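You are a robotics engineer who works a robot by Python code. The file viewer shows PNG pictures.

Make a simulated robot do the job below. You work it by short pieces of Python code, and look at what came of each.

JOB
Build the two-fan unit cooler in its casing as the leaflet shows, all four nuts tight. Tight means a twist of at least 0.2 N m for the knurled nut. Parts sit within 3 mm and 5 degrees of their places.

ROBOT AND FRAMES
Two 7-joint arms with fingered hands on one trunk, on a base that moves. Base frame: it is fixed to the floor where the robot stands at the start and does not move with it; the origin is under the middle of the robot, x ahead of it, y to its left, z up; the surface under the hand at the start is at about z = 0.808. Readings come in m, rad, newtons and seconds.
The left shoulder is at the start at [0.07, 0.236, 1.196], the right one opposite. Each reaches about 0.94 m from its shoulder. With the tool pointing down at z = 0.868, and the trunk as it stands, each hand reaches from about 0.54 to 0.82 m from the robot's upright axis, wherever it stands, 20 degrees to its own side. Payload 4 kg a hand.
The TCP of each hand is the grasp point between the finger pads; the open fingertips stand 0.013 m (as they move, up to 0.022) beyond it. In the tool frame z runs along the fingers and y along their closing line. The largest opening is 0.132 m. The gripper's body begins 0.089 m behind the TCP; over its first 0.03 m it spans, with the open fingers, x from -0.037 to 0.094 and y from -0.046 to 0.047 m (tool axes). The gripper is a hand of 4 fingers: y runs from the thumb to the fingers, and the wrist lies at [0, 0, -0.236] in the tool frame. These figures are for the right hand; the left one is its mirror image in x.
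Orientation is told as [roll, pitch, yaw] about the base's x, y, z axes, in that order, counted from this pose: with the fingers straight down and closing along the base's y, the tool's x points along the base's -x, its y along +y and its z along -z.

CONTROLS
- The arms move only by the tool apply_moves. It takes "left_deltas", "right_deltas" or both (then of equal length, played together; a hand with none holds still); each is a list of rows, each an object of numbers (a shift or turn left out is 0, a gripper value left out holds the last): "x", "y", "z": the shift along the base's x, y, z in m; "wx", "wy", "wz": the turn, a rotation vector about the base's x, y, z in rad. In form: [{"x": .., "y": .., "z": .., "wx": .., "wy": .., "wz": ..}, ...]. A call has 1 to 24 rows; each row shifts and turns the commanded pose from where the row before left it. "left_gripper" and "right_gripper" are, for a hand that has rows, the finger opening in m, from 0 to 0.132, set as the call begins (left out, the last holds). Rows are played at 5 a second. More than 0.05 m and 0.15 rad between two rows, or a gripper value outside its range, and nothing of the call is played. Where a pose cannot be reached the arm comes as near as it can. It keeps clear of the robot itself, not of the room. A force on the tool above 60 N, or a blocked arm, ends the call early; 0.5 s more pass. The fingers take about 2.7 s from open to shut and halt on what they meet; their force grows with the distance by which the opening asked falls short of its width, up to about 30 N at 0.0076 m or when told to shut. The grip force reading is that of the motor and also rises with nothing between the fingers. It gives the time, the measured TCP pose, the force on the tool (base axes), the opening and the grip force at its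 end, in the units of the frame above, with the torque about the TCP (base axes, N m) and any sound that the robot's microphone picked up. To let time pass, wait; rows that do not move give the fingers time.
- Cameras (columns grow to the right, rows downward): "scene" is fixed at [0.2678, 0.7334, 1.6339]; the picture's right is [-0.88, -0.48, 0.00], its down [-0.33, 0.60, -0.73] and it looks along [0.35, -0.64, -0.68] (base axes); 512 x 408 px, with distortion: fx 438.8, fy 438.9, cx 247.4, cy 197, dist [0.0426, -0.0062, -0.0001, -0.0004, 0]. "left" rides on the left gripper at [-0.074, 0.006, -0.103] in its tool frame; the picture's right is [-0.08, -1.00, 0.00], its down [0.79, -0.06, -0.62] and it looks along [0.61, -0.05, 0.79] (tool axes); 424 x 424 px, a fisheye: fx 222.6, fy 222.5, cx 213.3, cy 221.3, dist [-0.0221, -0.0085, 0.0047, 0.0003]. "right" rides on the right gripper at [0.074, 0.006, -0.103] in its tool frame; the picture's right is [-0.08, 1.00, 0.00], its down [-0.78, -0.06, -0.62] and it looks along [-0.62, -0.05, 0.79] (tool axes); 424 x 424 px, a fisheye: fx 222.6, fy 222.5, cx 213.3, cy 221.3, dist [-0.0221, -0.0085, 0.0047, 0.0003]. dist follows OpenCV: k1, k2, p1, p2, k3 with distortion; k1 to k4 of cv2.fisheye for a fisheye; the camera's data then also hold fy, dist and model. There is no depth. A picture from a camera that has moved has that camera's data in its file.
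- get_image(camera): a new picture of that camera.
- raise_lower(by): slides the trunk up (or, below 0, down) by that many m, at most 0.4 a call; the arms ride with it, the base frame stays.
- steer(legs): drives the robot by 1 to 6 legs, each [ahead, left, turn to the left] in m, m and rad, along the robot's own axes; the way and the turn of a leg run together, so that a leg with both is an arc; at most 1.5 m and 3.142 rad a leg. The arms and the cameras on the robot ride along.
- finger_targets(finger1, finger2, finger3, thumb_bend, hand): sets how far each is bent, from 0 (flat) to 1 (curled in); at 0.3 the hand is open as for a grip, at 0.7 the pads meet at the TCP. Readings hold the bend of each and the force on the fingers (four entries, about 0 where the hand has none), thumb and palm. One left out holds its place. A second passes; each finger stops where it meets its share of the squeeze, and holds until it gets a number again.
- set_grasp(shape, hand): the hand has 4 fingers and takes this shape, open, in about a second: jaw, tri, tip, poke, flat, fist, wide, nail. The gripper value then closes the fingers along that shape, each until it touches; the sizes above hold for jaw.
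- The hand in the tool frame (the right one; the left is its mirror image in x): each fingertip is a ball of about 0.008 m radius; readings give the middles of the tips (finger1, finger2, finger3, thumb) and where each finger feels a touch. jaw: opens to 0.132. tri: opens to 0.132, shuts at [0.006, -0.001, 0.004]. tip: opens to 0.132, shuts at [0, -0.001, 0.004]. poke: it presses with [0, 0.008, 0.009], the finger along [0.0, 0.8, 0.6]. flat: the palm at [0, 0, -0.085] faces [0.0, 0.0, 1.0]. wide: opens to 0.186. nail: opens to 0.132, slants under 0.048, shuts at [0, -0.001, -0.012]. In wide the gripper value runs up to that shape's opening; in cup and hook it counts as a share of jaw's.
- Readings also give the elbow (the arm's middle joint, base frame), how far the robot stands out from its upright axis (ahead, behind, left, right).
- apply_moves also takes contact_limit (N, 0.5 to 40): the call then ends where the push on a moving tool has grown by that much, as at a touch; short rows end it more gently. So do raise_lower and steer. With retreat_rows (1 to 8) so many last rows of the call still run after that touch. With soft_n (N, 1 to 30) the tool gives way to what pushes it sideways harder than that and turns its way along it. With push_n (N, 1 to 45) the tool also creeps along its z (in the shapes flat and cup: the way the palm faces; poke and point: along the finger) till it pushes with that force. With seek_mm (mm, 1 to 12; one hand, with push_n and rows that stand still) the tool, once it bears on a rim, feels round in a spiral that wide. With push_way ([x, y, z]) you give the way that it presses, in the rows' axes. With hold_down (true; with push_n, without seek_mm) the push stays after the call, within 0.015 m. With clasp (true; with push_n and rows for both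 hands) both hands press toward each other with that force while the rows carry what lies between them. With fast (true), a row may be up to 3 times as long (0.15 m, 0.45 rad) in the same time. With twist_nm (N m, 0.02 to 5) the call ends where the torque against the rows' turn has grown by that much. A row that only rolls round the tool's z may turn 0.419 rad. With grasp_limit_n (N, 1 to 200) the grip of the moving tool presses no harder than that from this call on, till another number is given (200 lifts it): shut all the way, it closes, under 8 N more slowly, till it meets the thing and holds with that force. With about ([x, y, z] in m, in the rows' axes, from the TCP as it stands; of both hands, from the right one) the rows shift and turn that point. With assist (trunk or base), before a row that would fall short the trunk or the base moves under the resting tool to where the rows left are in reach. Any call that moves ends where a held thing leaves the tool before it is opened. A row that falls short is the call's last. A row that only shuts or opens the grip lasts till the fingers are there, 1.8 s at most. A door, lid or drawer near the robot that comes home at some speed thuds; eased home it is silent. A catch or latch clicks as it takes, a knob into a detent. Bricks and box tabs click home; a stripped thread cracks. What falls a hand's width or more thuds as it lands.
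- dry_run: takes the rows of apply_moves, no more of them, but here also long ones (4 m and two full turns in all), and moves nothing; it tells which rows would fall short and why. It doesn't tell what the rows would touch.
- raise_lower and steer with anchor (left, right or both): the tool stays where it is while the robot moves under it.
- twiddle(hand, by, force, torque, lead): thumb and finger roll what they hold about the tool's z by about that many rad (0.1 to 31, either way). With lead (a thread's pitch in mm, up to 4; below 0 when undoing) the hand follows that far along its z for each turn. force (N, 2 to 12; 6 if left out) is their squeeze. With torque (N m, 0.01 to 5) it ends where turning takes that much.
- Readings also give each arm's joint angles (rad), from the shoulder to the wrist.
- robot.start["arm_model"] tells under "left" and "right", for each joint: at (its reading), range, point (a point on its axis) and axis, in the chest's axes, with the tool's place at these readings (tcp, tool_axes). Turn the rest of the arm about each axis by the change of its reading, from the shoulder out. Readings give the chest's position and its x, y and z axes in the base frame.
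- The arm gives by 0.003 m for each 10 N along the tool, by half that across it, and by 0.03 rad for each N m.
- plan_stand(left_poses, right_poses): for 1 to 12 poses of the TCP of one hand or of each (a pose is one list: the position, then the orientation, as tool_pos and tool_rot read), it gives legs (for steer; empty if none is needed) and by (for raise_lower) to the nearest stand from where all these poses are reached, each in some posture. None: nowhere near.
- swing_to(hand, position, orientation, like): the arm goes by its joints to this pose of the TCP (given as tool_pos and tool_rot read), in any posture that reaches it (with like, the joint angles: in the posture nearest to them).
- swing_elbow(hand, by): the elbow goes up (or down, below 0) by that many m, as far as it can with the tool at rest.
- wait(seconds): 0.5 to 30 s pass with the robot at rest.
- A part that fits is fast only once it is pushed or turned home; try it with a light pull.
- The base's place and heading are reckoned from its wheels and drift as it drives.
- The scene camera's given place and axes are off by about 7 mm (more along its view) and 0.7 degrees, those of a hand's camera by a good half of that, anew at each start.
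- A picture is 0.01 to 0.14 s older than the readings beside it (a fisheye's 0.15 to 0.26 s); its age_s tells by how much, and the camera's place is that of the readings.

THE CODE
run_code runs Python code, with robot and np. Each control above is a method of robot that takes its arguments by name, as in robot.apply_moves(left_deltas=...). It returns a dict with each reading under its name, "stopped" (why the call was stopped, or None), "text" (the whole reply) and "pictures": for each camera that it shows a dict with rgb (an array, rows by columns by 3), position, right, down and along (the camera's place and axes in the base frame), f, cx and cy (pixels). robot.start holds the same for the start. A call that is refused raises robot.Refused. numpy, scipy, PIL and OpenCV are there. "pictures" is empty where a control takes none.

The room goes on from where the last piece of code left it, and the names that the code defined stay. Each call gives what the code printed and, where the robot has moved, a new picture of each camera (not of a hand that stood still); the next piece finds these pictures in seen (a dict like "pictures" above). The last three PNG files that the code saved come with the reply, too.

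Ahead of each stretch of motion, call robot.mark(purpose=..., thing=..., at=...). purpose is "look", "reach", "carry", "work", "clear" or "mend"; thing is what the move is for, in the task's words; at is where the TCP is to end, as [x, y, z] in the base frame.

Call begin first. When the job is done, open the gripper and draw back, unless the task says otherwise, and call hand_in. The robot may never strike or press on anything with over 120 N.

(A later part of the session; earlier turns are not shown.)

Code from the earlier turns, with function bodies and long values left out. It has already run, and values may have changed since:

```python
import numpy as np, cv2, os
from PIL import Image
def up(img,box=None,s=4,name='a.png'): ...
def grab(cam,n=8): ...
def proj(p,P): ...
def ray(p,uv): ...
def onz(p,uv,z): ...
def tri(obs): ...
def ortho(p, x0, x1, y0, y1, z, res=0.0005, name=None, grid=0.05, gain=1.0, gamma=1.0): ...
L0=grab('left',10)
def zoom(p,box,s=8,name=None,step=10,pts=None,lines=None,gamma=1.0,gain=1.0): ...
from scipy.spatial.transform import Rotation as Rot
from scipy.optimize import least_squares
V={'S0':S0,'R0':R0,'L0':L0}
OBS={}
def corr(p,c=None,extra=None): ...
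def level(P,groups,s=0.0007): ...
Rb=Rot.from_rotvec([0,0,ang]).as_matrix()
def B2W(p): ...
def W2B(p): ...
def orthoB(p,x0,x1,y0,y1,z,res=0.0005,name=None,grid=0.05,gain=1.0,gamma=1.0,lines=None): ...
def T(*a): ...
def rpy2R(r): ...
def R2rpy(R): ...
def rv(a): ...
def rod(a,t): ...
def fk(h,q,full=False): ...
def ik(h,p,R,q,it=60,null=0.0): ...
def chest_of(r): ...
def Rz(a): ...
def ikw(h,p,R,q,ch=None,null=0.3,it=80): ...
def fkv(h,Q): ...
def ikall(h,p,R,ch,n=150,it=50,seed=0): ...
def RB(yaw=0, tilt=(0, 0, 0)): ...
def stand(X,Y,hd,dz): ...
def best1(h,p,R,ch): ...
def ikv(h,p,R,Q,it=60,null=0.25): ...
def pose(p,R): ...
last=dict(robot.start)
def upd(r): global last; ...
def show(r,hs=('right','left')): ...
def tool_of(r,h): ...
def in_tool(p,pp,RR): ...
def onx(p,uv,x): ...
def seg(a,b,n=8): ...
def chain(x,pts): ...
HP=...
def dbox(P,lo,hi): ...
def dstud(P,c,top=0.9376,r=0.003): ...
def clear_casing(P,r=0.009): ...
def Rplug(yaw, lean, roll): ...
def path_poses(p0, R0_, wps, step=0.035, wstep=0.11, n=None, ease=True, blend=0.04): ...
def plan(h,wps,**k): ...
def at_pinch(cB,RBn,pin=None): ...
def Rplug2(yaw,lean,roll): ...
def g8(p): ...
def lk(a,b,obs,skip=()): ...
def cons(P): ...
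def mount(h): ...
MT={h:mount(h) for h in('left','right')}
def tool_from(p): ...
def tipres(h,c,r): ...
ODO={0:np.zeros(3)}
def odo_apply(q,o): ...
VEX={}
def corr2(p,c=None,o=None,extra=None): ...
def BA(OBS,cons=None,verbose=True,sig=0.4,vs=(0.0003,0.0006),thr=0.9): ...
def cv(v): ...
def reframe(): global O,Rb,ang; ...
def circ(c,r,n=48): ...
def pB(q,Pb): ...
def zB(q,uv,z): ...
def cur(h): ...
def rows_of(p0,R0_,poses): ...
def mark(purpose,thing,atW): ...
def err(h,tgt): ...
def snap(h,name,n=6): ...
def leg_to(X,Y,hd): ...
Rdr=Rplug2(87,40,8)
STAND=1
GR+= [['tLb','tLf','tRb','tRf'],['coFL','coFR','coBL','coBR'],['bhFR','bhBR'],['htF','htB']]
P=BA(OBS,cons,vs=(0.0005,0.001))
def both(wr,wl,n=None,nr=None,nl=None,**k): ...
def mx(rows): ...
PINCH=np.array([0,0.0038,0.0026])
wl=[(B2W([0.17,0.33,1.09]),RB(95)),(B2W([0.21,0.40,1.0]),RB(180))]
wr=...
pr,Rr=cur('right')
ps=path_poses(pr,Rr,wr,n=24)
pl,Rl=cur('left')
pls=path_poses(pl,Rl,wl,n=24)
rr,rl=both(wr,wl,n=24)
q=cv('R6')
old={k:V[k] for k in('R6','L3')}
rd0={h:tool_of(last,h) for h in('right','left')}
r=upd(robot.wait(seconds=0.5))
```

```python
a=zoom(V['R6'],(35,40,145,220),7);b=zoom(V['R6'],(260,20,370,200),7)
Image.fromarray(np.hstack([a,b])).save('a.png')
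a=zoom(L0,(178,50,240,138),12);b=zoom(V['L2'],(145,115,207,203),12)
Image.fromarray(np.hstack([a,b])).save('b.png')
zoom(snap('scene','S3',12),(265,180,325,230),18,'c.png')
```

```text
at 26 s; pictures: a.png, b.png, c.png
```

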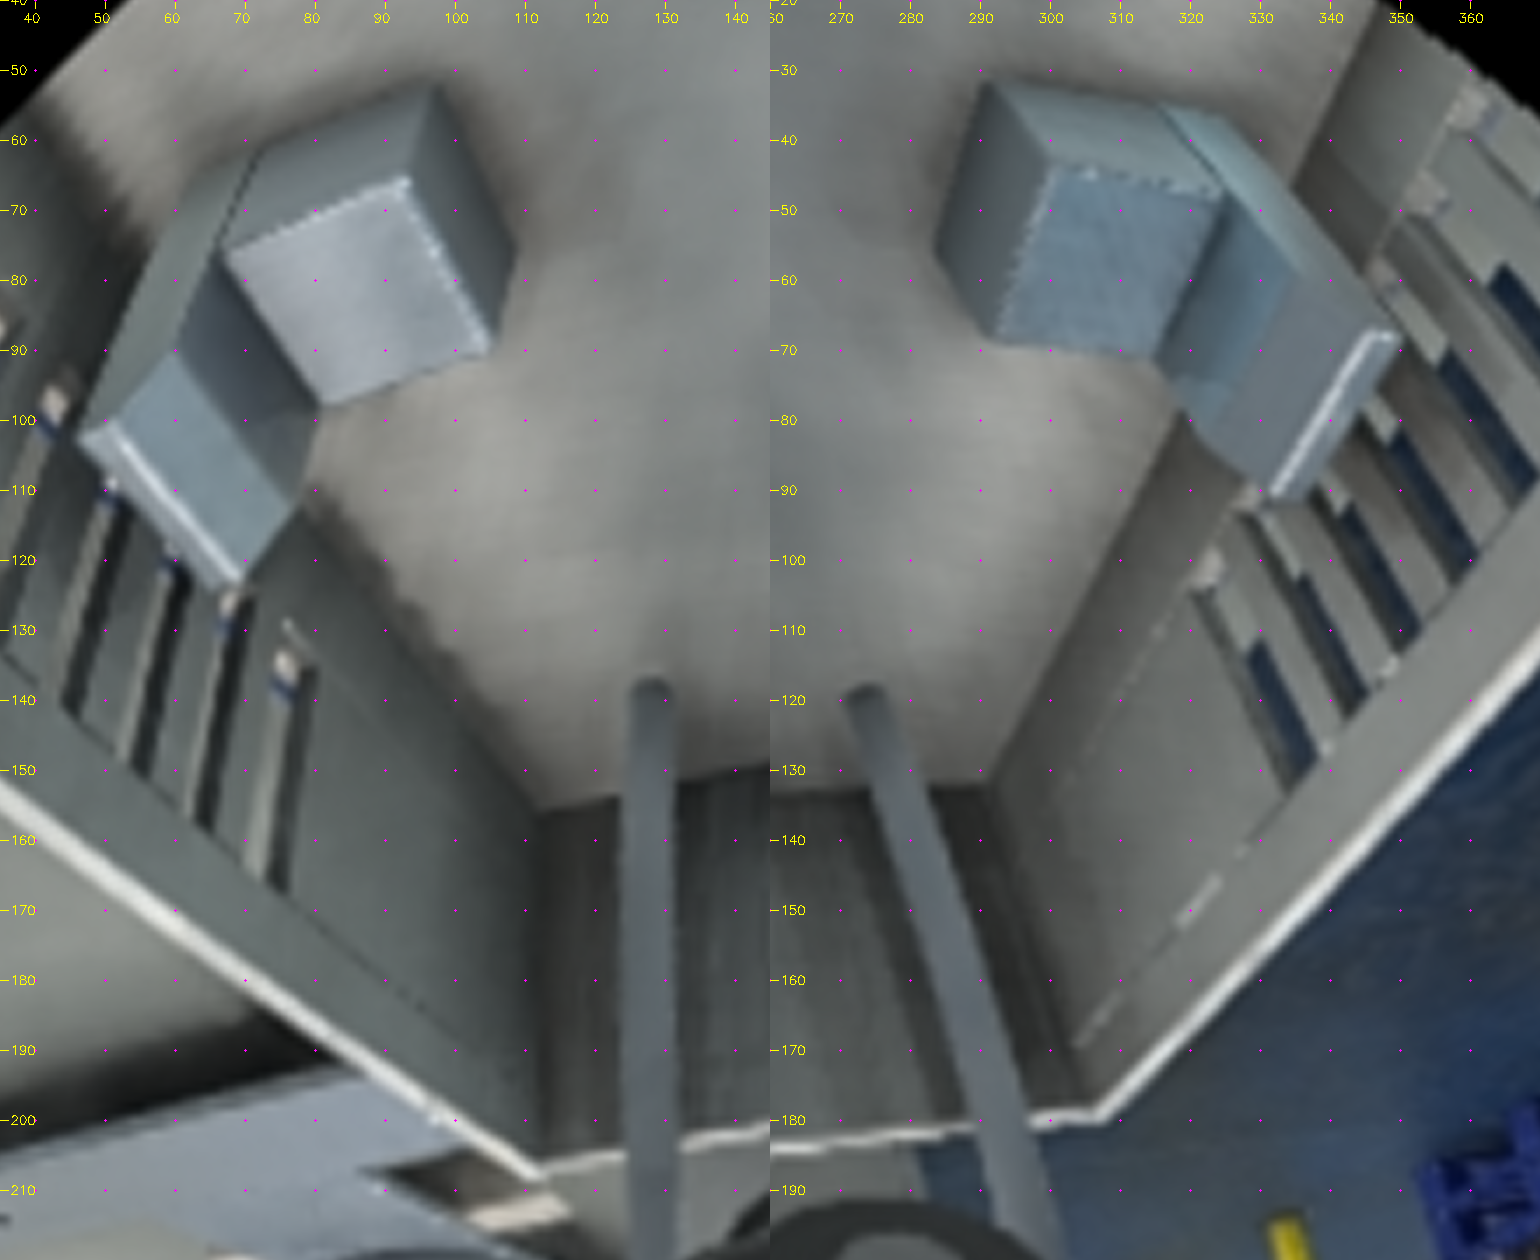

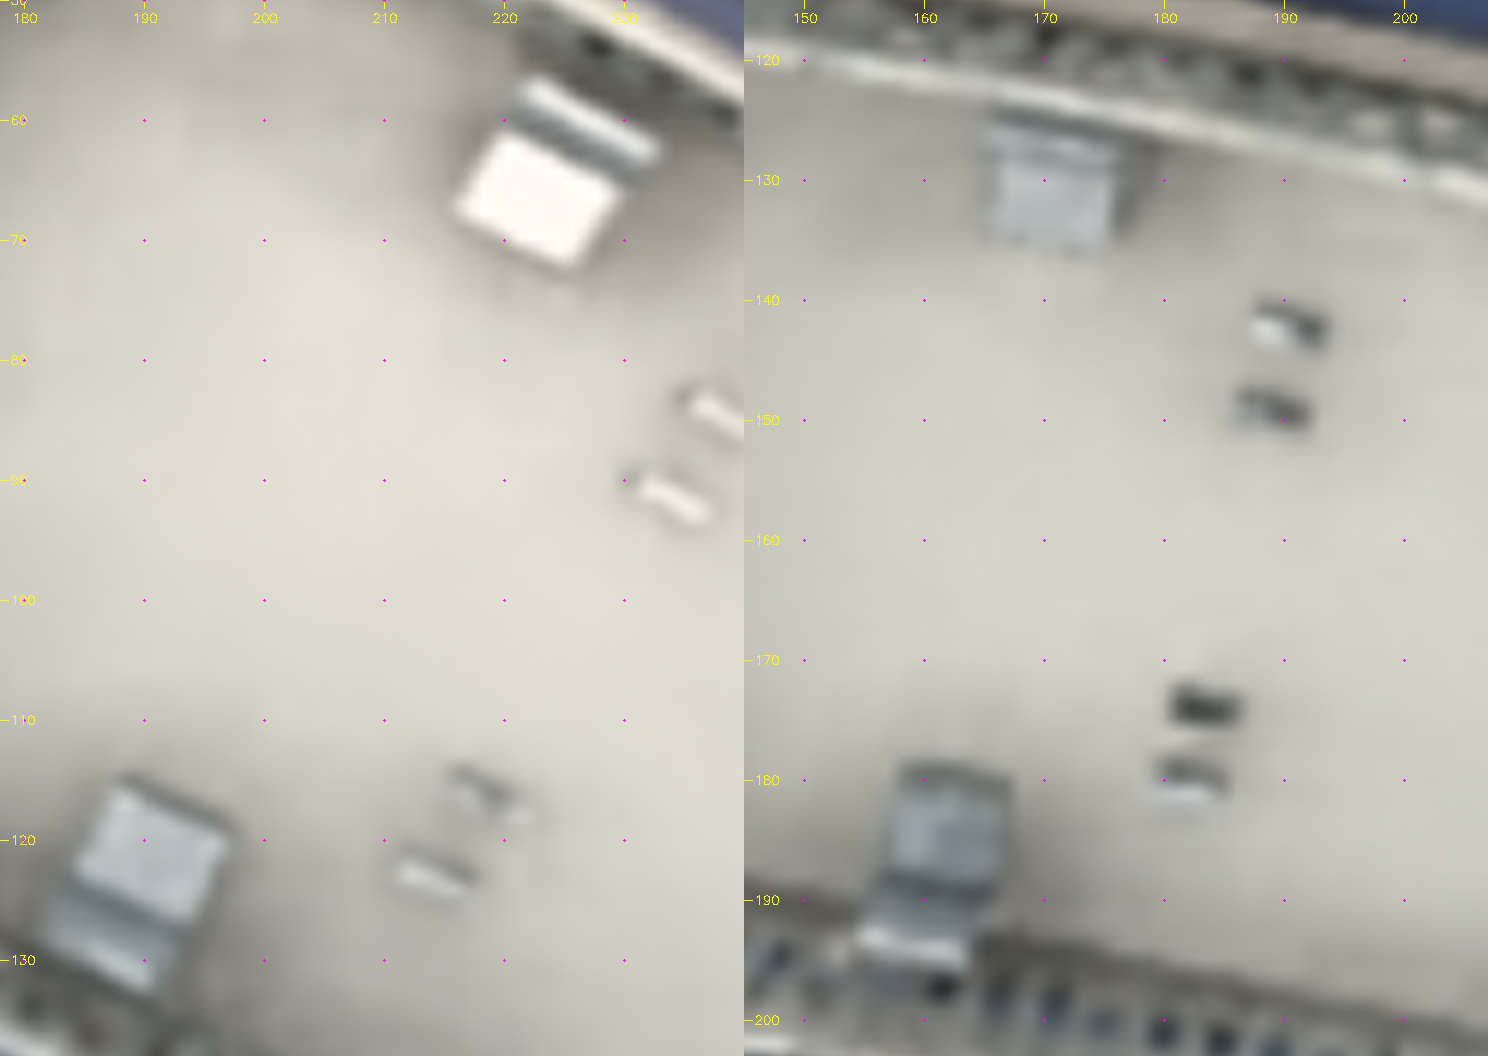

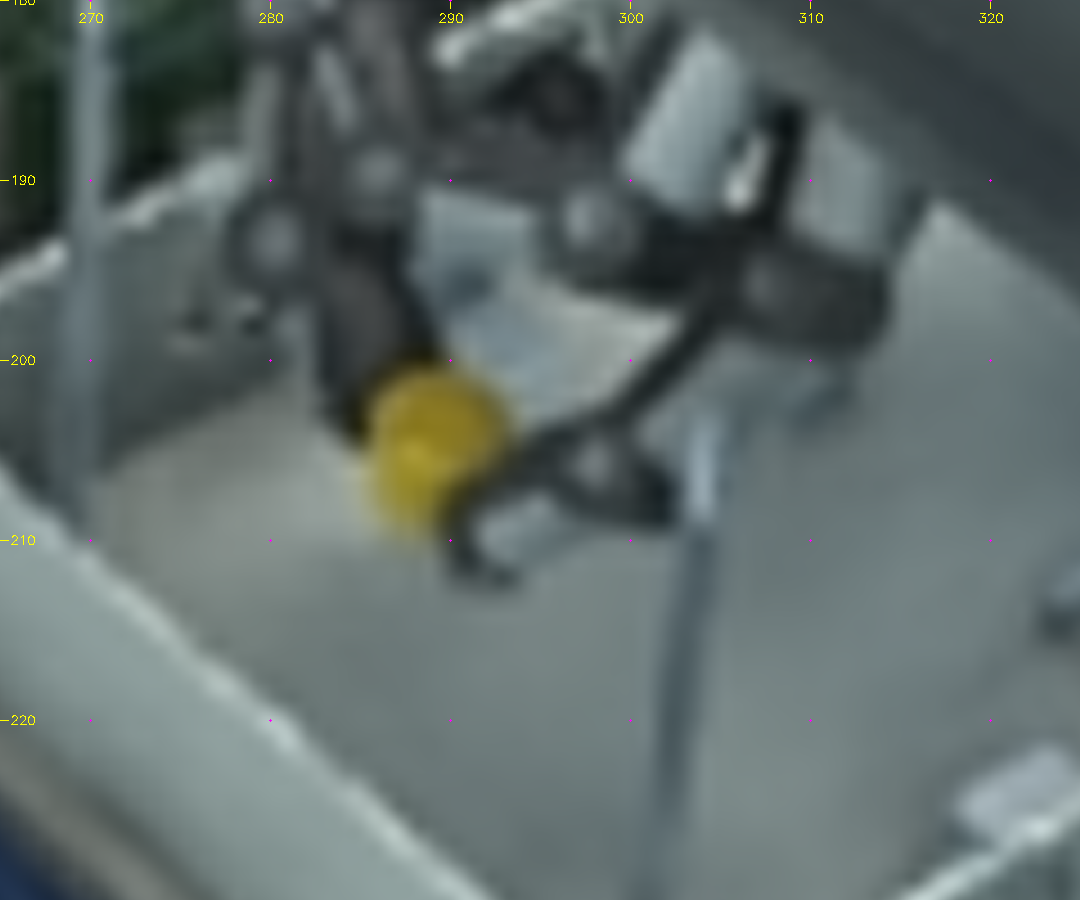

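```python
OBS['R6']=dict(drain=(202.8,136.8),wBL=(111.7,208.6),wFL=(307.8,180.2),sBLir=(93.3,65.2),sBLil=(105.5,90),sBLol=(81.3,98),sBLor=(66.3,76.5),sFLir=(300.2,43.3),sFLil=(292,68.3),sFLol=(315.3,71),sFLor=(325.3,47))
OBS['L0'].update(sBLol=(220.2,60.8),sBLor=(230,66),sBLir=(225.3,72.5),sBLil=(215.6,67.4),sFLil=(187.8,115.6),sFLir=(197,120),sFLor=(193.5,126.8),sFLol=(184,122.4))
OBS['L2'].update(sBLil=(165,134.9),sBLir=(175.3,136.3),sFLor=(165.8,188.5),sFLol=(156.8,187.3),wFL=(110.8,196.3))
OBS['L3']=dict(chBR=(106.7,28.9),ccBR=(89.2,51.9),bsBL=(85.1,62.8),wBL=(54.7,58.2),bhFR=(116.4,81.9),bhBR=(121.6,162.4),coFL=(31.8,97.5),tLf=(25,104.8),tLb=(27,120.2),valve=(31.2,166.2),chBL=(394.3,76.8),ccBL=(401.6,98.4),bhFL=(365.9,113.2),bhBL=(345.7,180.5),coBL=(45.8,174.5))
OBS['S0'].update(chBL=(97.8,291.0),ccBL=(83,288.3),bhFL=(91.3,280.4),bhBL=(71.2,247.7))
GR[-2]=['bhFR','bhBR','bhFL','bhBL'];GR[9]+=['chBL','ccBL'];GR.append(['sBLir','sBLil','sBLol','sBLor','sFLir','sFLil','sFLol','sFLor'])
V['L0']['read']=tool_of(robot.start,'left');V['R0']['read']=tool_of(robot.start,'right');V['R1']['read']=(np.array([0.4075,-0.4761,1.1049]),rpy2R([0.001,0,-0.001]));V['R2']['read']=V['R2']['tool']
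LOOSE={'R0':2}
P=BA(OBS,cons,vs=(0.0012,0.0018));reframe()
for k in OBS:
    p_=V[k]
    if p_['cam']=='scene': continue
    a=tool_from(p_);b=tool_from(corr(p_,np.zeros(6),VEX[k]))
    print(k,'BA-cam',((b[0]-a[0])*1000).round(1),'BA-read',((b[0]-p_['read'][0])*1000).round(1),'rot BA-cam',(VEX[k][3:]*1000).round(1),'rot BA-read',(Rot.from_matrix(b[1]@p_['read'][1].T).as_rotvec()*1000).round(1))
for n in P:
    if n[0] in 'swdbctv' and n[:2]!='bd': print(n,W2B(P[n]))
```

```text
scene [-2.5  1.5  5.3  2.5 -1.1  1.1] sd [2.4 2.3 2.5 1.9 1.8 1.6]
left [ 3.8  1.6 -7.2  2.9  1.8  1.1] sd [0.6 0.5 0.7 2.  1.8 1.7]
right [ 0.8 -0.2 -6.6 -1.6 -0.3 -1.4] sd [0.4 0.4 0.6 2.3 1.9 1.6]
odo 1 [-0.2 -0.6  0.5]
S0 rms 0.20 [ 0.  0. -0. -0. -0.  0.] []
L0 rms 0.22 [ 0.3 -0.2  0.9  0.6 -1.1  0.4] []
R0 rms 0.17 [-0.9  1.1  1.3 -0.5  1.1 -0. ] []
R1 rms 0.18 [ 1.  -0.2  0.8 -0.8 -0.4  1.1] []
R2 rms 0.19 [ 0.2  0.3  0.8  1.6  0.1 -0.4] []
L2 rms 0.22 [ 0.9  0.3 -0.9 -0.9  0.2 -0.3] []
R4 rms 0.14 [-1.5 -0.3 -1.  -0.2  0.5  0.1] []
R5 rms 0.15 [ 0.3  0.2  0.6 -0.  -0.2  1. ] []
R6 rms 0.14 [-1.   0.6 -1.4  0.2  1.  -0.5] []
L3 rms 0.12 [-0.2 -1.3 -0.1 -1.2  0.1  0.1] []
tips rms right 0.0005
tips rms left 0.0004
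frame [ 0.4832 -0.1461  0.    ] -24.300415913222338
L0 BA-cam [ 0.4 -0.1  0.8] BA-read [0.4 0.5 2.7] rot BA-cam [ 0.6 -1.1  0.4] rot BA-read [ 0.9 -1.7 -0.4]
R0 BA-cam [-1.1  1.1  1.2] BA-read [-0.3  1.4  0.5] rot BA-cam [-0.5  1.1 -0. ] rot BA-read [-0.9  1.9  0.8]
R1 BA-cam [ 1.  -0.2  0.8] BA-read [ 0.4  0.1 -1.6] rot BA-cam [-0.8 -0.4  1.1] rot BA-read [1.4 2.7 0.7]
R2 BA-cam [0.3 0.3 0.9] BA-read [0.2 1.6 0.1] rot BA-cam [ 1.6  0.1 -0.4] rot BA-read [ 0.4  0.9 -0.2]
L2 BA-cam [ 0.9  0.2 -0.9] BA-read [ 0.2 -0.5  0.9] rot BA-cam [-0.9  0.2 -0.3] rot BA-read [-0.1  0.9  2.3]
R4 BA-cam [-1.6 -0.3 -1.1] BA-read [-1.2  1.6 -0.7] rot BA-cam [-0.2  0.5  0.1] rot BA-read [ 0.4  0.1 -1.6]
R5 BA-cam [0.3 0.4 0.6] BA-read [-0.   1.6 -1.3] rot BA-cam [-0.  -0.2  1. ] rot BA-read [ 1.4  0.2 -0.2]
R6 BA-cam [-1.   0.6 -1.4] BA-read [-1.4  1.1 -1.2] rot BA-cam [ 0.2  1.  -0.5] rot BA-read [ 0.2  1.7 -2.6]
L3 BA-cam [-0.2 -1.4 -0.1] BA-read [-0.4  0.9  2.8] rot BA-cam [-1.2  0.1  0.1] rot BA-read [-3.6 -0.7  0.9]
bhBL [0.256  0.6304 0.8196]
bhBR [0.2559 0.2726 0.8197]
bhFL [0.1354 0.6304 0.8196]
bhFR [0.1354 0.2729 0.8196]
bsBL [0.0976 0.2176 0.8086]
bsBR [ 0.0975 -0.218   0.8082]
bsFL [-0.0976  0.2181  0.8083]
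bsFR [-0.0975 -0.2178  0.8078]
ccBL [0.09   0.6571 0.8633]
ccBR [0.0903 0.2552 0.8626]
ccFR [-0.0805  0.2552  0.8628]
chBL [0.0649 0.6348 0.8629]
chBR [0.0654 0.2774 0.8632]
chFR [-0.0553  0.2776  0.8629]
coBL [0.2609 0.1359 0.8431]
coFL [0.13   0.1358 0.8429]
coFR [ 0.1299 -0.1367  0.8429]
drain [0.0001 0.1842 0.818 ]
s1 [-0.0049 -0.2908  0.8577]
s2 [-0.005  -0.3507  0.8575]
s3 [-0.005  -0.4107  0.8575]
s4 [-0.0051 -0.4704  0.8576]
sBLil [0.0506 0.1098 0.8245]
sBLir [0.0504 0.0908 0.8242]
sBLol [0.0658 0.1094 0.8245]
sBLor [0.0659 0.0906 0.8248]
sFLil [-0.0511  0.11    0.8242]
sFLir [-0.0509  0.0912  0.824 ]
sFLol [-0.0667  0.1101  0.8244]
sFLor [-0.0661  0.0906  0.8242]
stBL [0.0601 0.1786 0.945 ]
stBR [ 0.0599 -0.179   0.945 ]
stFL [-0.0604  0.1787  0.9448]
stFR [-0.0609 -0.1772  0.945 ]
stopB [ 0.035  -0.153   0.8175]
stopF [-0.035  -0.153   0.8174]
tLb [0.1613 0.1366 0.8608]
tLf [0.1377 0.1368 0.8608]
tRb [ 0.2526 -0.1363  0.8603]
tRf [ 0.23   -0.1368  0.8606]
valve [0.2411 0.1104 0.8493]
wBL [0.0843 0.1999 0.8604]
wBR [ 0.0846 -0.2     0.8605]
wFL [-0.0845  0.2006  0.8607]
wFR [-0.0838 -0.1999  0.8602]
at 26 s; pictures: none, as the robot has not moved
```

```python
def true_tool(v):
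    p_=V[v];q=corr(p_,np.zeros(6),VEX.get(v));return tool_from(odo_apply(q,ODO[p_['stand']]))
q=cv('R6');pt6,Rt6=true_tool('R6');print('tool',W2B(pt6))
pc=W2B(pt6+Rt6@np.array([0,0.0036,0.0024]));print('pinch',pc)
def onplaneB(q,uv,axis,val):
    o=W2B(q['position']);d=ray(q,uv)@Rb;return o+d*((val-o[axis])/d[:,axis])[:,None]
tip=onplaneB(q,[(210,187.5),(212.5,195.5)],1,pc[1]);print('tip,head bottom',tip,tip-pc)
qs=cv('S0');print('scene top',zB(qs,[(289.2,203.6)],pc[2]+0.008),'pred px',pB(qs,[pc+[0,0,0.008],tip[1],tip[0]]))
# thumb shape now
qt=corr(MT['right'])
print(onx(qt,[(107,256)],0.009),onx(qt,[(153,215)],0.009))
HP['thumb']=chain(0,[(-0.035,-0.09),(-0.047,-0.04),(-0.030,-0.012),(-0.011,-0.003)])
for yaw in(87,84):
  for roll in(8,12,15):
    R=Rplug2(yaw,40,roll);c=np.array([0,0.1842,0.826-0.0075]);out=[]
    for k,v in HP.items():
        d=clear_casing((v-PINCH)@R.T+c);d.pop('floor') if k in('thumb','f2') else 0;m=min(d,key=d.get);out.append('%s:%s %.0f'%(k,m,d[m]*1000))
    print(yaw,roll,out)
```

```text
tool [0.0041 0.1641 0.8864]
pinch [0.0003 0.1654 0.885 ]
tip,head bottom [[0.0021 0.1654 0.8698]
 [0.0014 0.1654 0.8753]] [[ 0.0018  0.     -0.0152]
 [ 0.0011  0.     -0.0097]]
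scene top [[-0.0004  0.167   0.893 ]] pred px [[289.5273 203.1645]
 [288.7761 208.1276]
 [288.4426 209.559 ]]
[[ 0.009  -0.0491 -0.042 ]] [[ 0.009  -0.0315 -0.011 ]]
87 8 ['thumb:BL 6', 'f2:endL 4', 'f1:floor 19', 'f3:endL 12', 'body:BL 24', 'cam:floor 27']
87 12 ['thumb:BL 5', 'f2:endL 4', 'f1:floor 18', 'f3:endL 11', 'body:back 23', 'cam:floor 25']
87 15 ['thumb:BL 5', 'f2:endL 4', 'f1:floor 17', 'f3:endL 11', 'body:back 20', 'cam:floor 24']
84 8 ['thumb:endL 8', 'f2:endL 3', 'f1:floor 19', 'f3:endL 12', 'body:BL 27', 'cam:floor 27']
84 12 ['thumb:BL 8', 'f2:endL 3', 'f1:floor 18', 'f3:endL 12', 'body:BL 27', 'cam:floor 25']
84 15 ['thumb:BL 7', 'f2:endL 3', 'f1:floor 17', 'f3:endL 12', 'body:back 24', 'cam:floor 24']
at 26 s; pictures: none, as the robot has not moved
```

```python
TIPt=Rt6.T@(B2W(tip[0])-pt6);print(TIPt)
Rdr=Rplug2(85,40,14)
dr=np.array([0.0001,0.1842,0.818])
def settle(h,name,n=6):
    upd(robot.wait(seconds=0.5));return snap(h,name,n)
wps=[at_pinch([0,0.1825,0.845],Rdr,TIPt),at_pinch([0,0.1838,0.824],Rdr,TIPt)]
rows=rows_of(pt6,Rt6,path_poses(pt6,Rt6,wps,step=0.012,blend=0.008));print(mx(rows))
r=upd(robot.apply_moves(right_deltas=rows));settle('right','R7');show(r,('right',));err('right',wps[-1])
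q=cv('R7')
zoom(q,(160,140,260,215),12,'a.png',lines=[pB(q,circ(dr,0.0045)),pB(q,circ(dr,0.0085))],gamma=0.7)
zoom(q,(20,60,404,260),4,'b.png',step=20,pts=proj(q,[P[k] for k in P]),gamma=0.8)
```

```text
[0.0097 0.0002 0.0137]
(6, np.float64(0.0106), np.float64(0.03))
t 27.0 stopped: None
  right B [0.0064 0.1819 0.8433] rpyB [ 14.   -40.33  82.99] F [0.9, -0.4, 0.3] T [0.02, -0.01, 0.03] open 0.0332 gf 8.9
     q [0.998, 0.524, -1.246, 1.974, -1.056, -0.185, -0.185] bend [1.0, 0.64, 1.0, 0.66] ff [0.1, 8.9, 0.1, 0.0, 8.9, 0.0]
  | right_touch: [-, [0.0001, 0.0121, 0.0054], -, [0.0001, -0.0051, 0.0001]] | right joints allow a turn about the tool's z of: [3.316, -2.967]
right err to aim mm [ 3.1 -0.3  2.9] deg [ 0.33 -0.04  0.23]
at 28 s; pictures: scene, right, a.png, b.png
```

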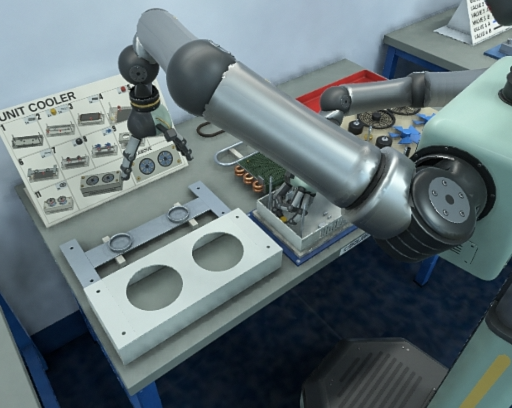

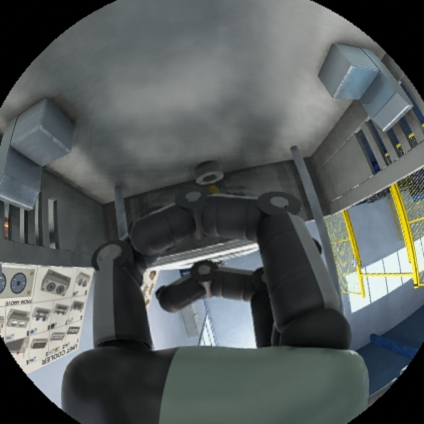

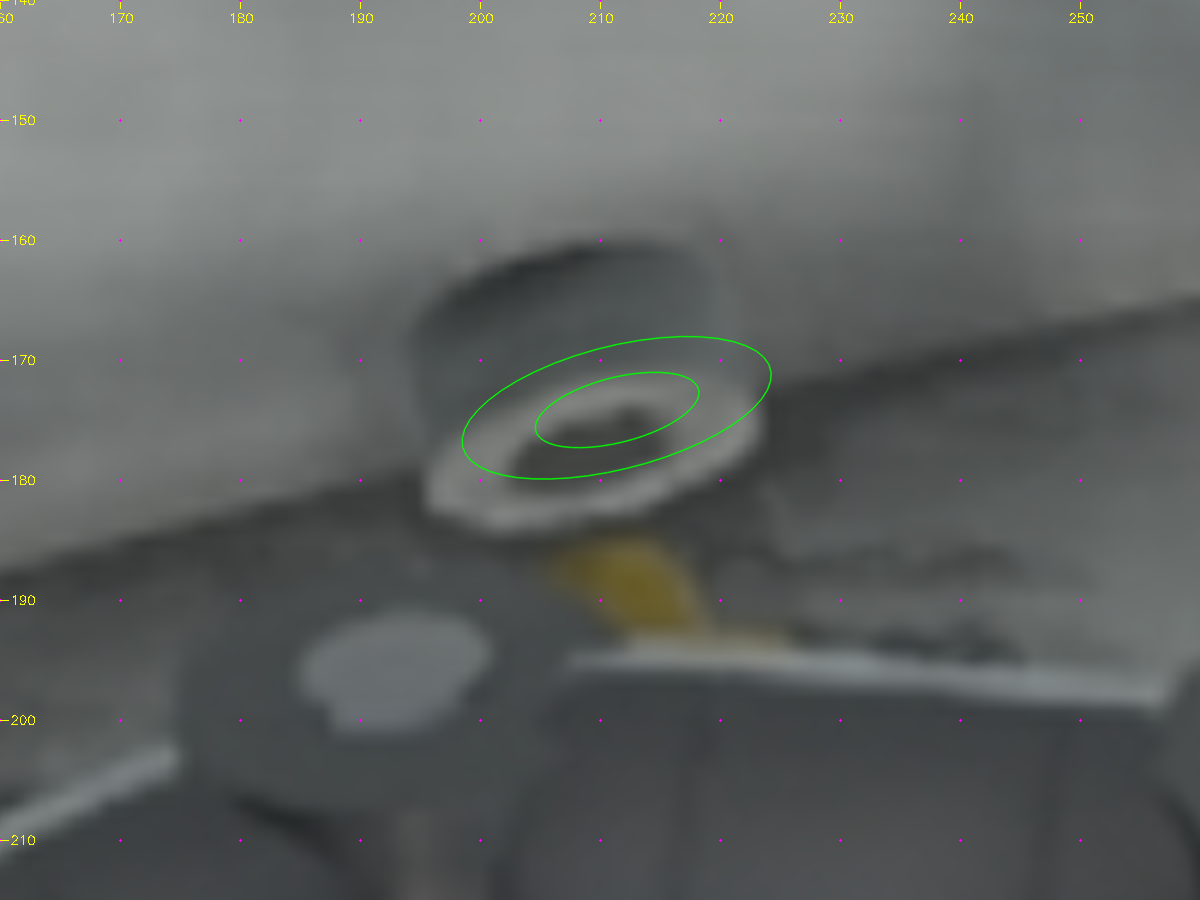

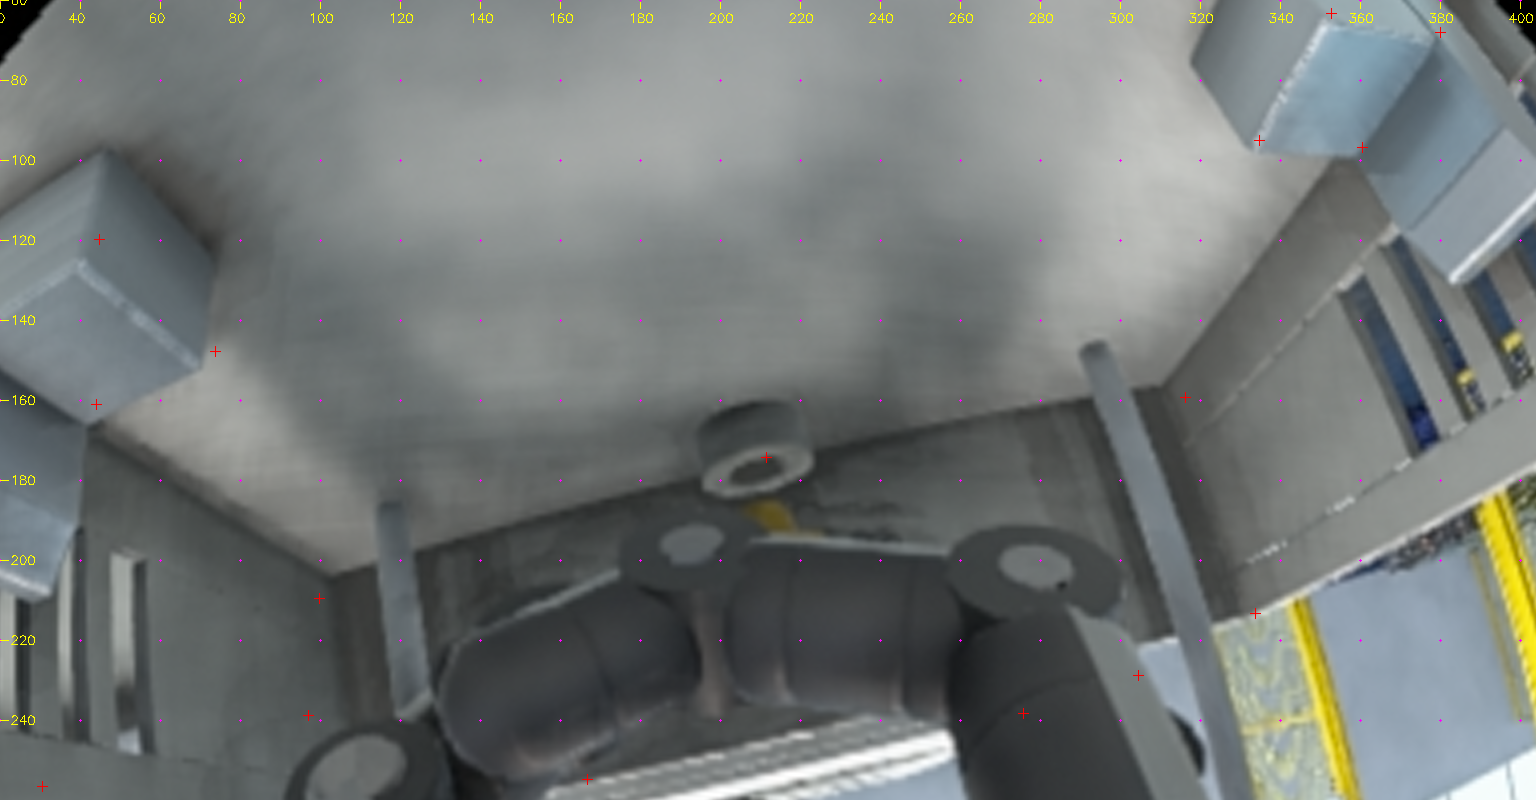

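```python
def pnp(v,pts,prior=(0.002,0.003),sig=0.4,E0=None,verbose=True):
    # pts: list of (world point, pixel)
    X=np.array([a for a,b in pts]);uv=np.array([b for a,b in pts],float);p_=V[v];E0=np.zeros(6) if E0 is None else E0
    pr=np.array([prior[0]]*3+[prior[1]]*3)
    f=lambda e:np.concatenate([((proj(corr2(p_,extra=e),X)-uv)/sig).ravel(),(e-E0)/pr])
    s=least_squares(f,E0,x_scale=0.001,loss='soft_l1',f_scale=2.0);VEX[v]=s.x
    e=proj(cv(v),X)-uv
    if verbose: print(v,'pnp',(s.x*1000).round(1),'sd',(np.sqrt(np.diag(np.linalg.inv(s.jac.T@s.jac)))*1000).round(1),'res',e.round(1).tolist())
    return true_tool(v)
def pnpn(v,d,**k): return pnp(v,[(P[n],u) for n,u in d.items()],**k)
o7=dict(sBLir=(40,125),sBLil=(70.5,151.5),sBLol=(42,165.8),sFLir=(351.3,65.8),sFLil=(333.3,97.3),sFLol=(359.3,99.3),sFLor=(378.5,70.8),drain=(209.4,177.6))
pt7,Rt7=pnpn('R7',o7,E0=VEX['R6'])
print('stem tip',W2B(pt7+Rt7@TIPt),'drain',dr,'axis',Rb.T@Rt7@Rt6.T@Rb@((tip[0]-pc)/np.linalg.norm(tip[0]-pc)))
```

```text
R7 pnp [-1.4  0.5 -1.2 -2.4  0.7  1.5] sd [0.3 0.2 0.2 2.5 2.1 2. ] res [[0.9, 0.1], [-0.1, 0.8], [-0.7, -0.3], [-0.0, -0.0], [-0.3, 0.5], [-0.1, -0.1], [0.5, -0.5], [0.1, -0.5]]
stem tip [0.0014 0.1833 0.8255] drain [0.0001 0.1842 0.818 ] axis [ 0.0411  0.0097 -0.9991]
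at 28 s; pictures: none, as the robot has not moved
```

```python
def rowB(dx=0,dy=0,dz=0,w=(0,0,0)):
    Ro=Rz(-ODO[STAND][2])@Rb;d=Ro@np.array([dx,dy,dz],float);ww=Ro@np.asarray(w,float)
    return dict(x=float(d[0]),y=float(d[1]),z=float(d[2]),wx=float(ww[0]),wy=float(ww[1]),wz=float(ww[2]))
mark('work','yellow drain plug',pt7+[0,0,-0.013])
z0=cur('right')[0][2]
rows=[rowB(-0.0013,0.0009,-0.002),rowB(0,0,-0.002)]+[rowB(0,0,-0.0015)]*8
r=upd(robot.apply_moves(right_deltas=rows,contact_limit=4));show(r,('right',))
settle('right','R8');show(last,('right',));print('sunk',z0-cur('right')[0][2],last['right_mean force'])
q=corr2(V['R8'],extra=VEX['R7'])
zoom(q,(160,140,260,215),12,'a.png',lines=[pB(q,circ(dr,0.0045)),pB(q,circ(dr,0.0085))],gamma=0.7)
```

```text
t 29.6 stopped: stopped in row 8 (right hand): the force on the tool changed by as much as was asked; the commanded pose now lies on the row's line, as far along as the tool got
  right B [0.0046 0.1831 0.834 ] rpyB [ 14.07 -40.25  82.97] F [-0.8, 0.5, 0.7] T [0.03, 0.03, 0.05] open 0.0331 gf 8.1
     q [0.981, 0.522, -1.257, 1.963, -1.04, -0.195, -0.206] bend [1.0, 0.65, 1.0, 0.66] ff [0.0, 8.2, 0.0, 0.1, 8.2, 0.1]
  | right_touch: [-, [-0.0003, 0.0115, 0.0059], -, [0.0012, -0.0052, 0.0039]] | right joints allow a turn about the tool's z of: [3.316, -2.967] | stopped in row 8 (right hand): the force on the tool changed by as much as was asked; the commanded pose now lies on the row's line, as far along as the tool got
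t 30.1 stopped: None
  right B [0.0044 0.1832 0.834 ] rpyB [ 14.02 -40.24  82.96] F [0.7, 0.5, -0.8] T [-0.01, 0.01, 0.02] open 0.0331 gf 8.2
     q [0.981, 0.52, -1.257, 1.965, -1.04, -0.197, -0.204] bend [1.0, 0.65, 1.0, 0.66] ff [0.0, 7.9, 0.0, 0.1, 9.0, 0.0]
  | left_mean force: [-0.06, -0.14, 0.2] | right_mean force: [-0.28, 0.0, 0.31] | right_touch: [-, [0.0003, 0.011, 0.0045], -, [0.0011, -0.0059, 0.004]]
sunk 0.009273467569991367 [-0.28, 0.0, 0.31]
at 30 s; pictures: scene, right, a.png
```

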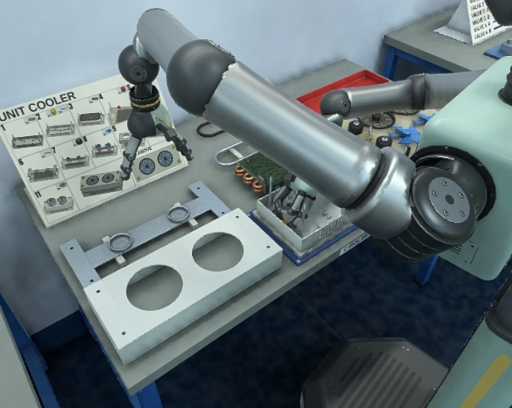

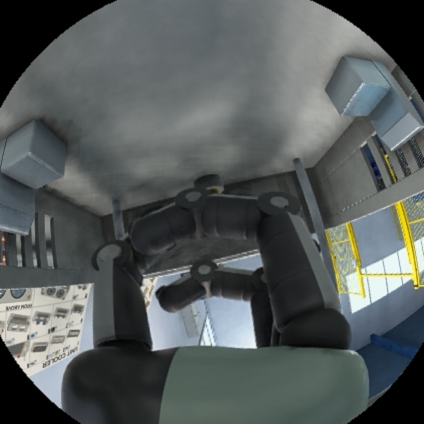

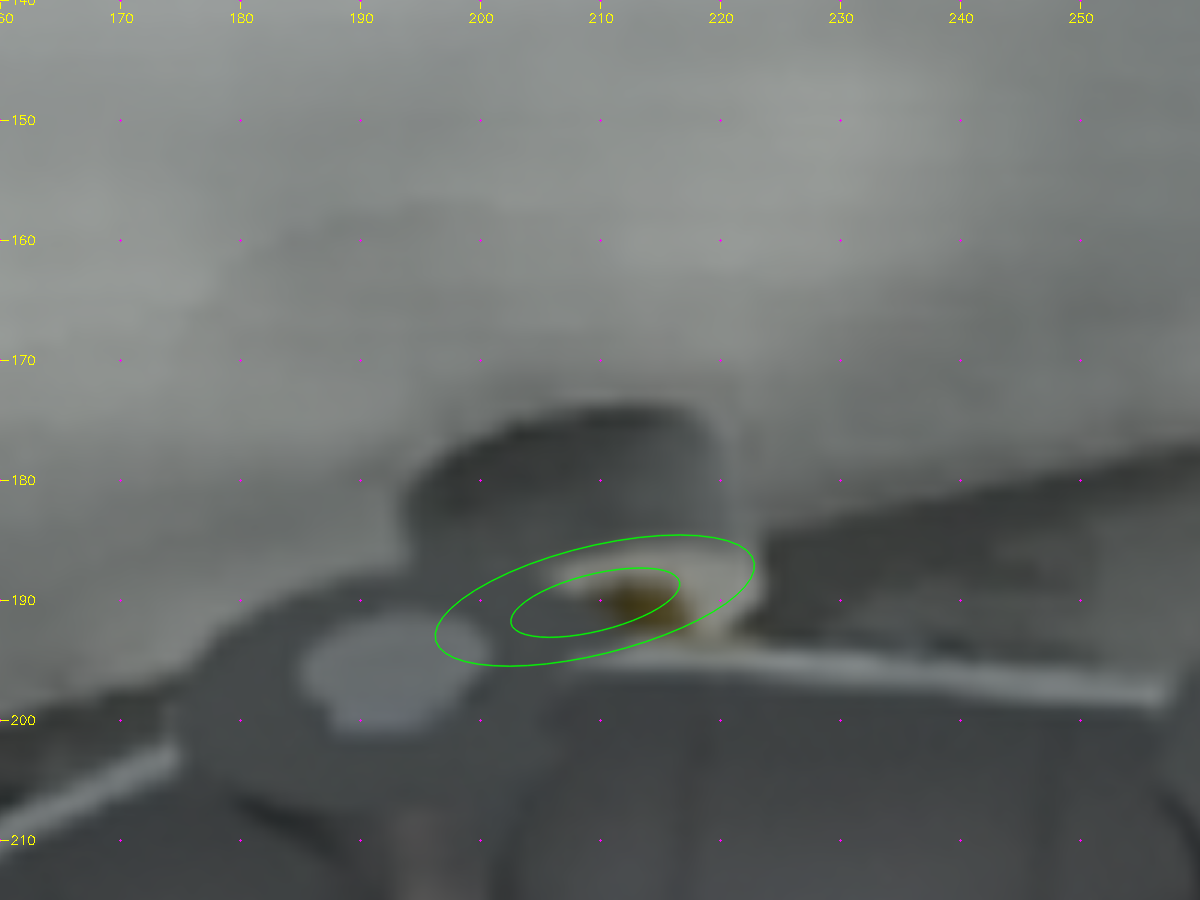

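```python
z1=cur('right')[0][2]
r=upd(robot.apply_moves(right_deltas=[rowB(0,0,-0.0008)]*9,contact_limit=10));show(r,('right',))
settle('right','R8');show(last,('right',));print('sunk',z1-cur('right')[0][2],last['right_fingertips'])
q=corr2(V['R8'],extra=VEX['R7'])
a=zoom(q,(170,160,250,215),12,None,lines=[pB(q,circ(dr,0.0045)),pB(q,circ(dr,0.0085))],gamma=0.7)
snap('scene','S3',10);qs=cv('S0')
b=zoom(V['S3'],(265,195,315,228),20,None,lines=[pB(qs,circ([0,0.1842,0.834],0.0085))])
Image.fromarray(np.hstack([a,b])).save('a.png')
```

```text
t 32.3 stopped: None
  right B [0.0046 0.1832 0.8309] rpyB [ 14.08 -40.75  82.82] F [0.7, 1.7, 9.1] T [0.06, 0.01, 0.05] open 0.033 gf 8.5
     q [0.972, 0.524, -1.26, 1.958, -1.028, -0.197, -0.222] bend [1.0, 0.65, 1.0, 0.66] ff [0.0, 8.4, 0.0, 0.1, 8.6, 0.0]
  | right_touch: [-, [0.0001, 0.0116, 0.0055], -, [-0.0005, -0.0052, 0.0017]] | right joints allow a turn about the tool's z of: [3.316, -2.967]
t 32.8 stopped: None
  right B [0.0046 0.1832 0.8308] rpyB [ 14.1  -40.75  82.8 ] F [0.2, 1.7, 9.0] T [0.01, 0.04, -0.03] open 0.033 gf 8.5
     q [0.972, 0.524, -1.26, 1.958, -1.028, -0.197, -0.222] bend [1.0, 0.65, 1.0, 0.66] ff [0.1, 8.6, 0.1, 0.0, 8.6, 0.0]
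  | left_mean force: [0.05, 0.35, -0.58] | right_mean force: [0.51, 1.4, 8.81] | right_touch: [-, [0.0002, 0.011, 0.0041], -, [-0.0003, -0.0051, 0.0021]]
sunk 0.003207944300179011 [[0.0223, -0.0211, -0.0441], [-0.0006, 0.0147, 0.0066], [-0.0227, -0.0231, -0.0438], [-0.0003, -0.011, -0.0028]]
at 33 s; pictures: scene, right, a.png
```

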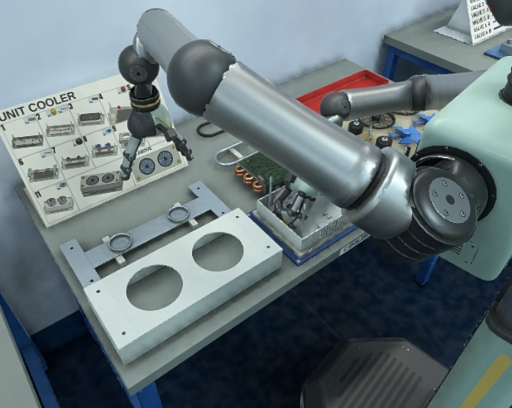

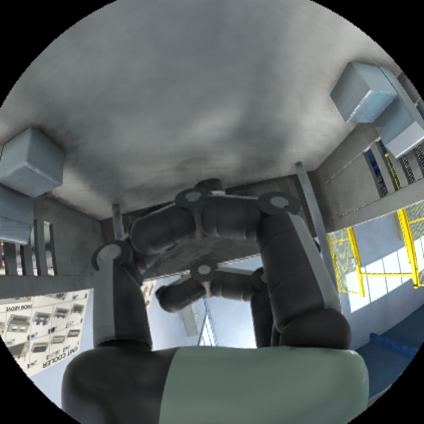

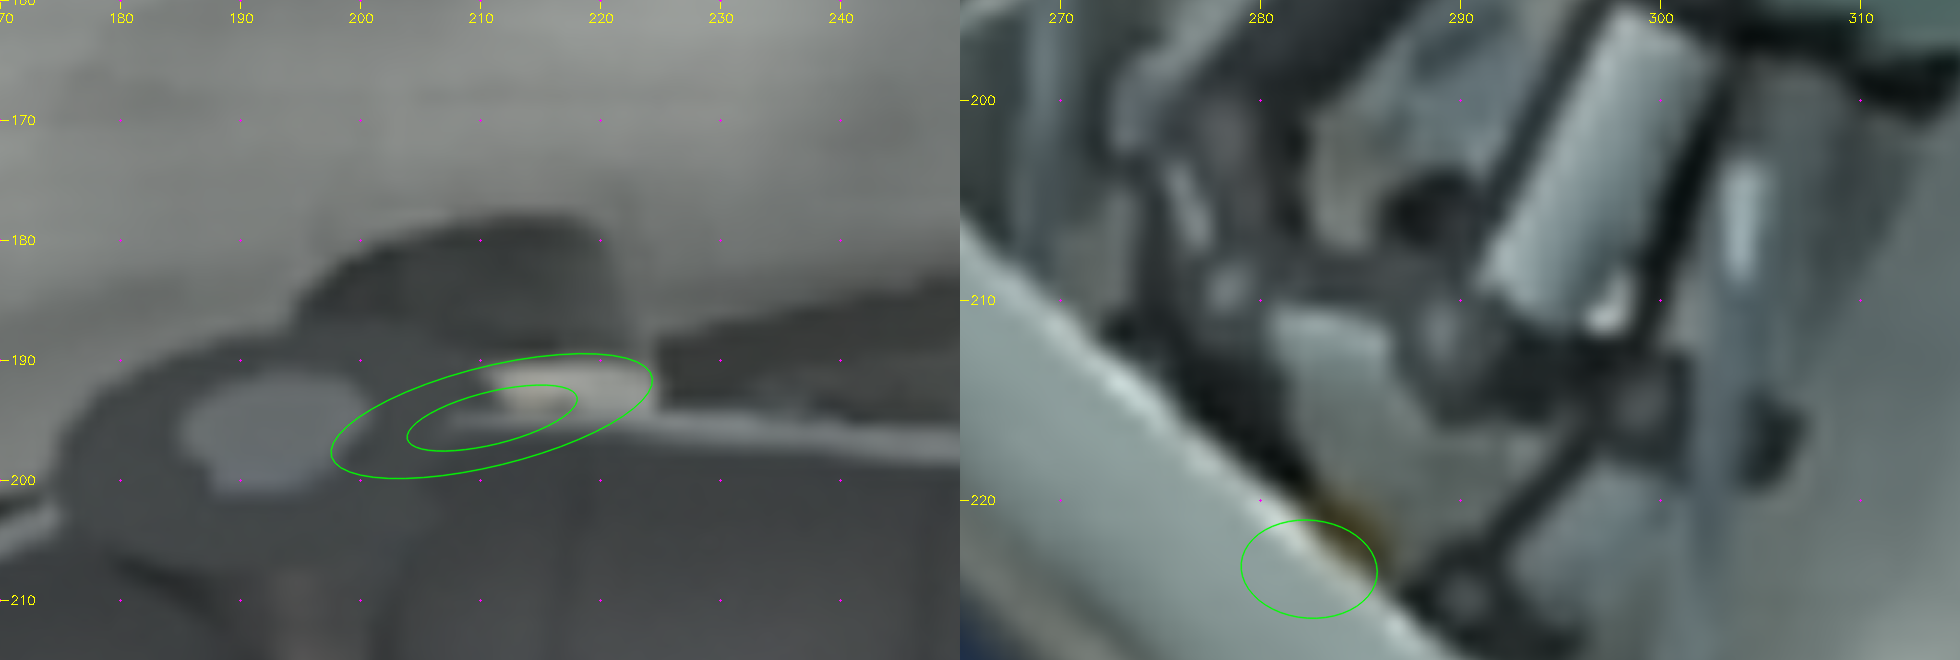

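```python
r=upd(robot.finger_targets(hand='right',finger2=0.70,thumb_bend=0.70));show(r,('right',));print(r['right_fingertips'])
z2=cur('right')[0][2]
r=upd(robot.apply_moves(right_deltas=[rowB(0,0,-0.0007)]*8,contact_limit=10));show(r,('right',))
settle('right','R8');show(last,('right',));print('sunk',z2-cur('right')[0][2],last['right_fingertips'])
q=corr2(V['R8'],extra=VEX['R7'])
a=zoom(q,(170,160,250,215),12,None,lines=[pB(q,circ(dr,0.0045)),pB(q,circ(dr,0.0085))],gamma=0.7)
snap('scene','S3',10);qs=cv('S0')
b=zoom(V['S3'],(265,195,315,228),20,None,lines=[pB(qs,circ([0,0.1842,0.834],0.0085))])
Image.fromarray(np.hstack([a,b])).save('a.png')
```

```text
t 33.6 stopped: None
  right B [0.0101 0.1824 0.8293] rpyB [ 13.82 -40.56  82.63] F [10.0, -3.8, 5.4] T [0.03, 0.02, 0.01] open 0.0359 gf 16.7
     q [0.974, 0.525, -1.258, 1.951, -1.026, -0.201, -0.225] bend [1.0, 0.6, 1.0, 0.75] ff [0.1, 11.5, 0.1, 0.1, 21.2, 0.1]
  | left_mean force: [0.02, -0.25, -0.18] | right_mean force: [5.4, -1.11, 6.37] | right_touch: [-, [-0.0008, 0.02, 0.01], -, [-0.001, 0.0028, 0.0065]]
[[0.0223, -0.0211, -0.0441], [0.0003, 0.0231, 0.0107], [-0.0227, -0.0231, -0.0438], [0.0009, -0.0024, -0.003]]
t 35.9 stopped: stopped in row 8 (right hand): the force on the tool changed by as much as was asked; the commanded pose now lies on the row's line, as far along as the tool got
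  right B [0.0117 0.182  0.8283] rpyB [ 13.97 -40.86  82.65] F [4.0, -2.2, -0.9] T [-0.02, 0.07, 0.07] open 0.0365 gf 15.8
     q [0.97, 0.527, -1.255, 1.943, -1.021, -0.19, -0.239] bend [1.0, 0.59, 1.0, 0.77] ff [0.1, 14.1, 0.1, 0.0, 17.4, 0.0]
  | right_touch: [-, [-0.0008, 0.0219, 0.0109], -, [-0.0009, 0.0048, 0.0056]] | right joints allow a turn about the tool's z of: [3.316, -2.967] | stopped in row 8 (right hand): the force on the tool changed by as much as was asked; the commanded pose now lies on the row's line, as far along as the tool got
t 36.4 stopped: None
  right B [0.0118 0.1821 0.8283] rpyB [ 13.94 -40.85  82.65] F [2.9, -1.7, -0.4] T [0.02, 0.02, 0.04] open 0.0365 gf 15.8
     q [0.97, 0.527, -1.255, 1.943, -1.021, -0.19, -0.239] bend [1.0, 0.58, 1.0, 0.77] ff [0.1, 14.5, 0.0, 0.1, 17.4, 0.1]
  | left_mean force: [-0.33, 0.01, -0.06] | right_mean force: [2.99, -1.66, -0.26] | right_touch: [-, [-0.001, 0.022, 0.0114], -, [-0.0009, 0.0047, 0.0045]]
sunk 0.0009581872215922438 [[0.0223, -0.0211, -0.0441], [0.0008, 0.0248, 0.0101], [-0.0227, -0.0231, -0.0438], [-0.0007, 0.0, -0.0031]]
at 36 s; pictures: scene, right, a.png
```

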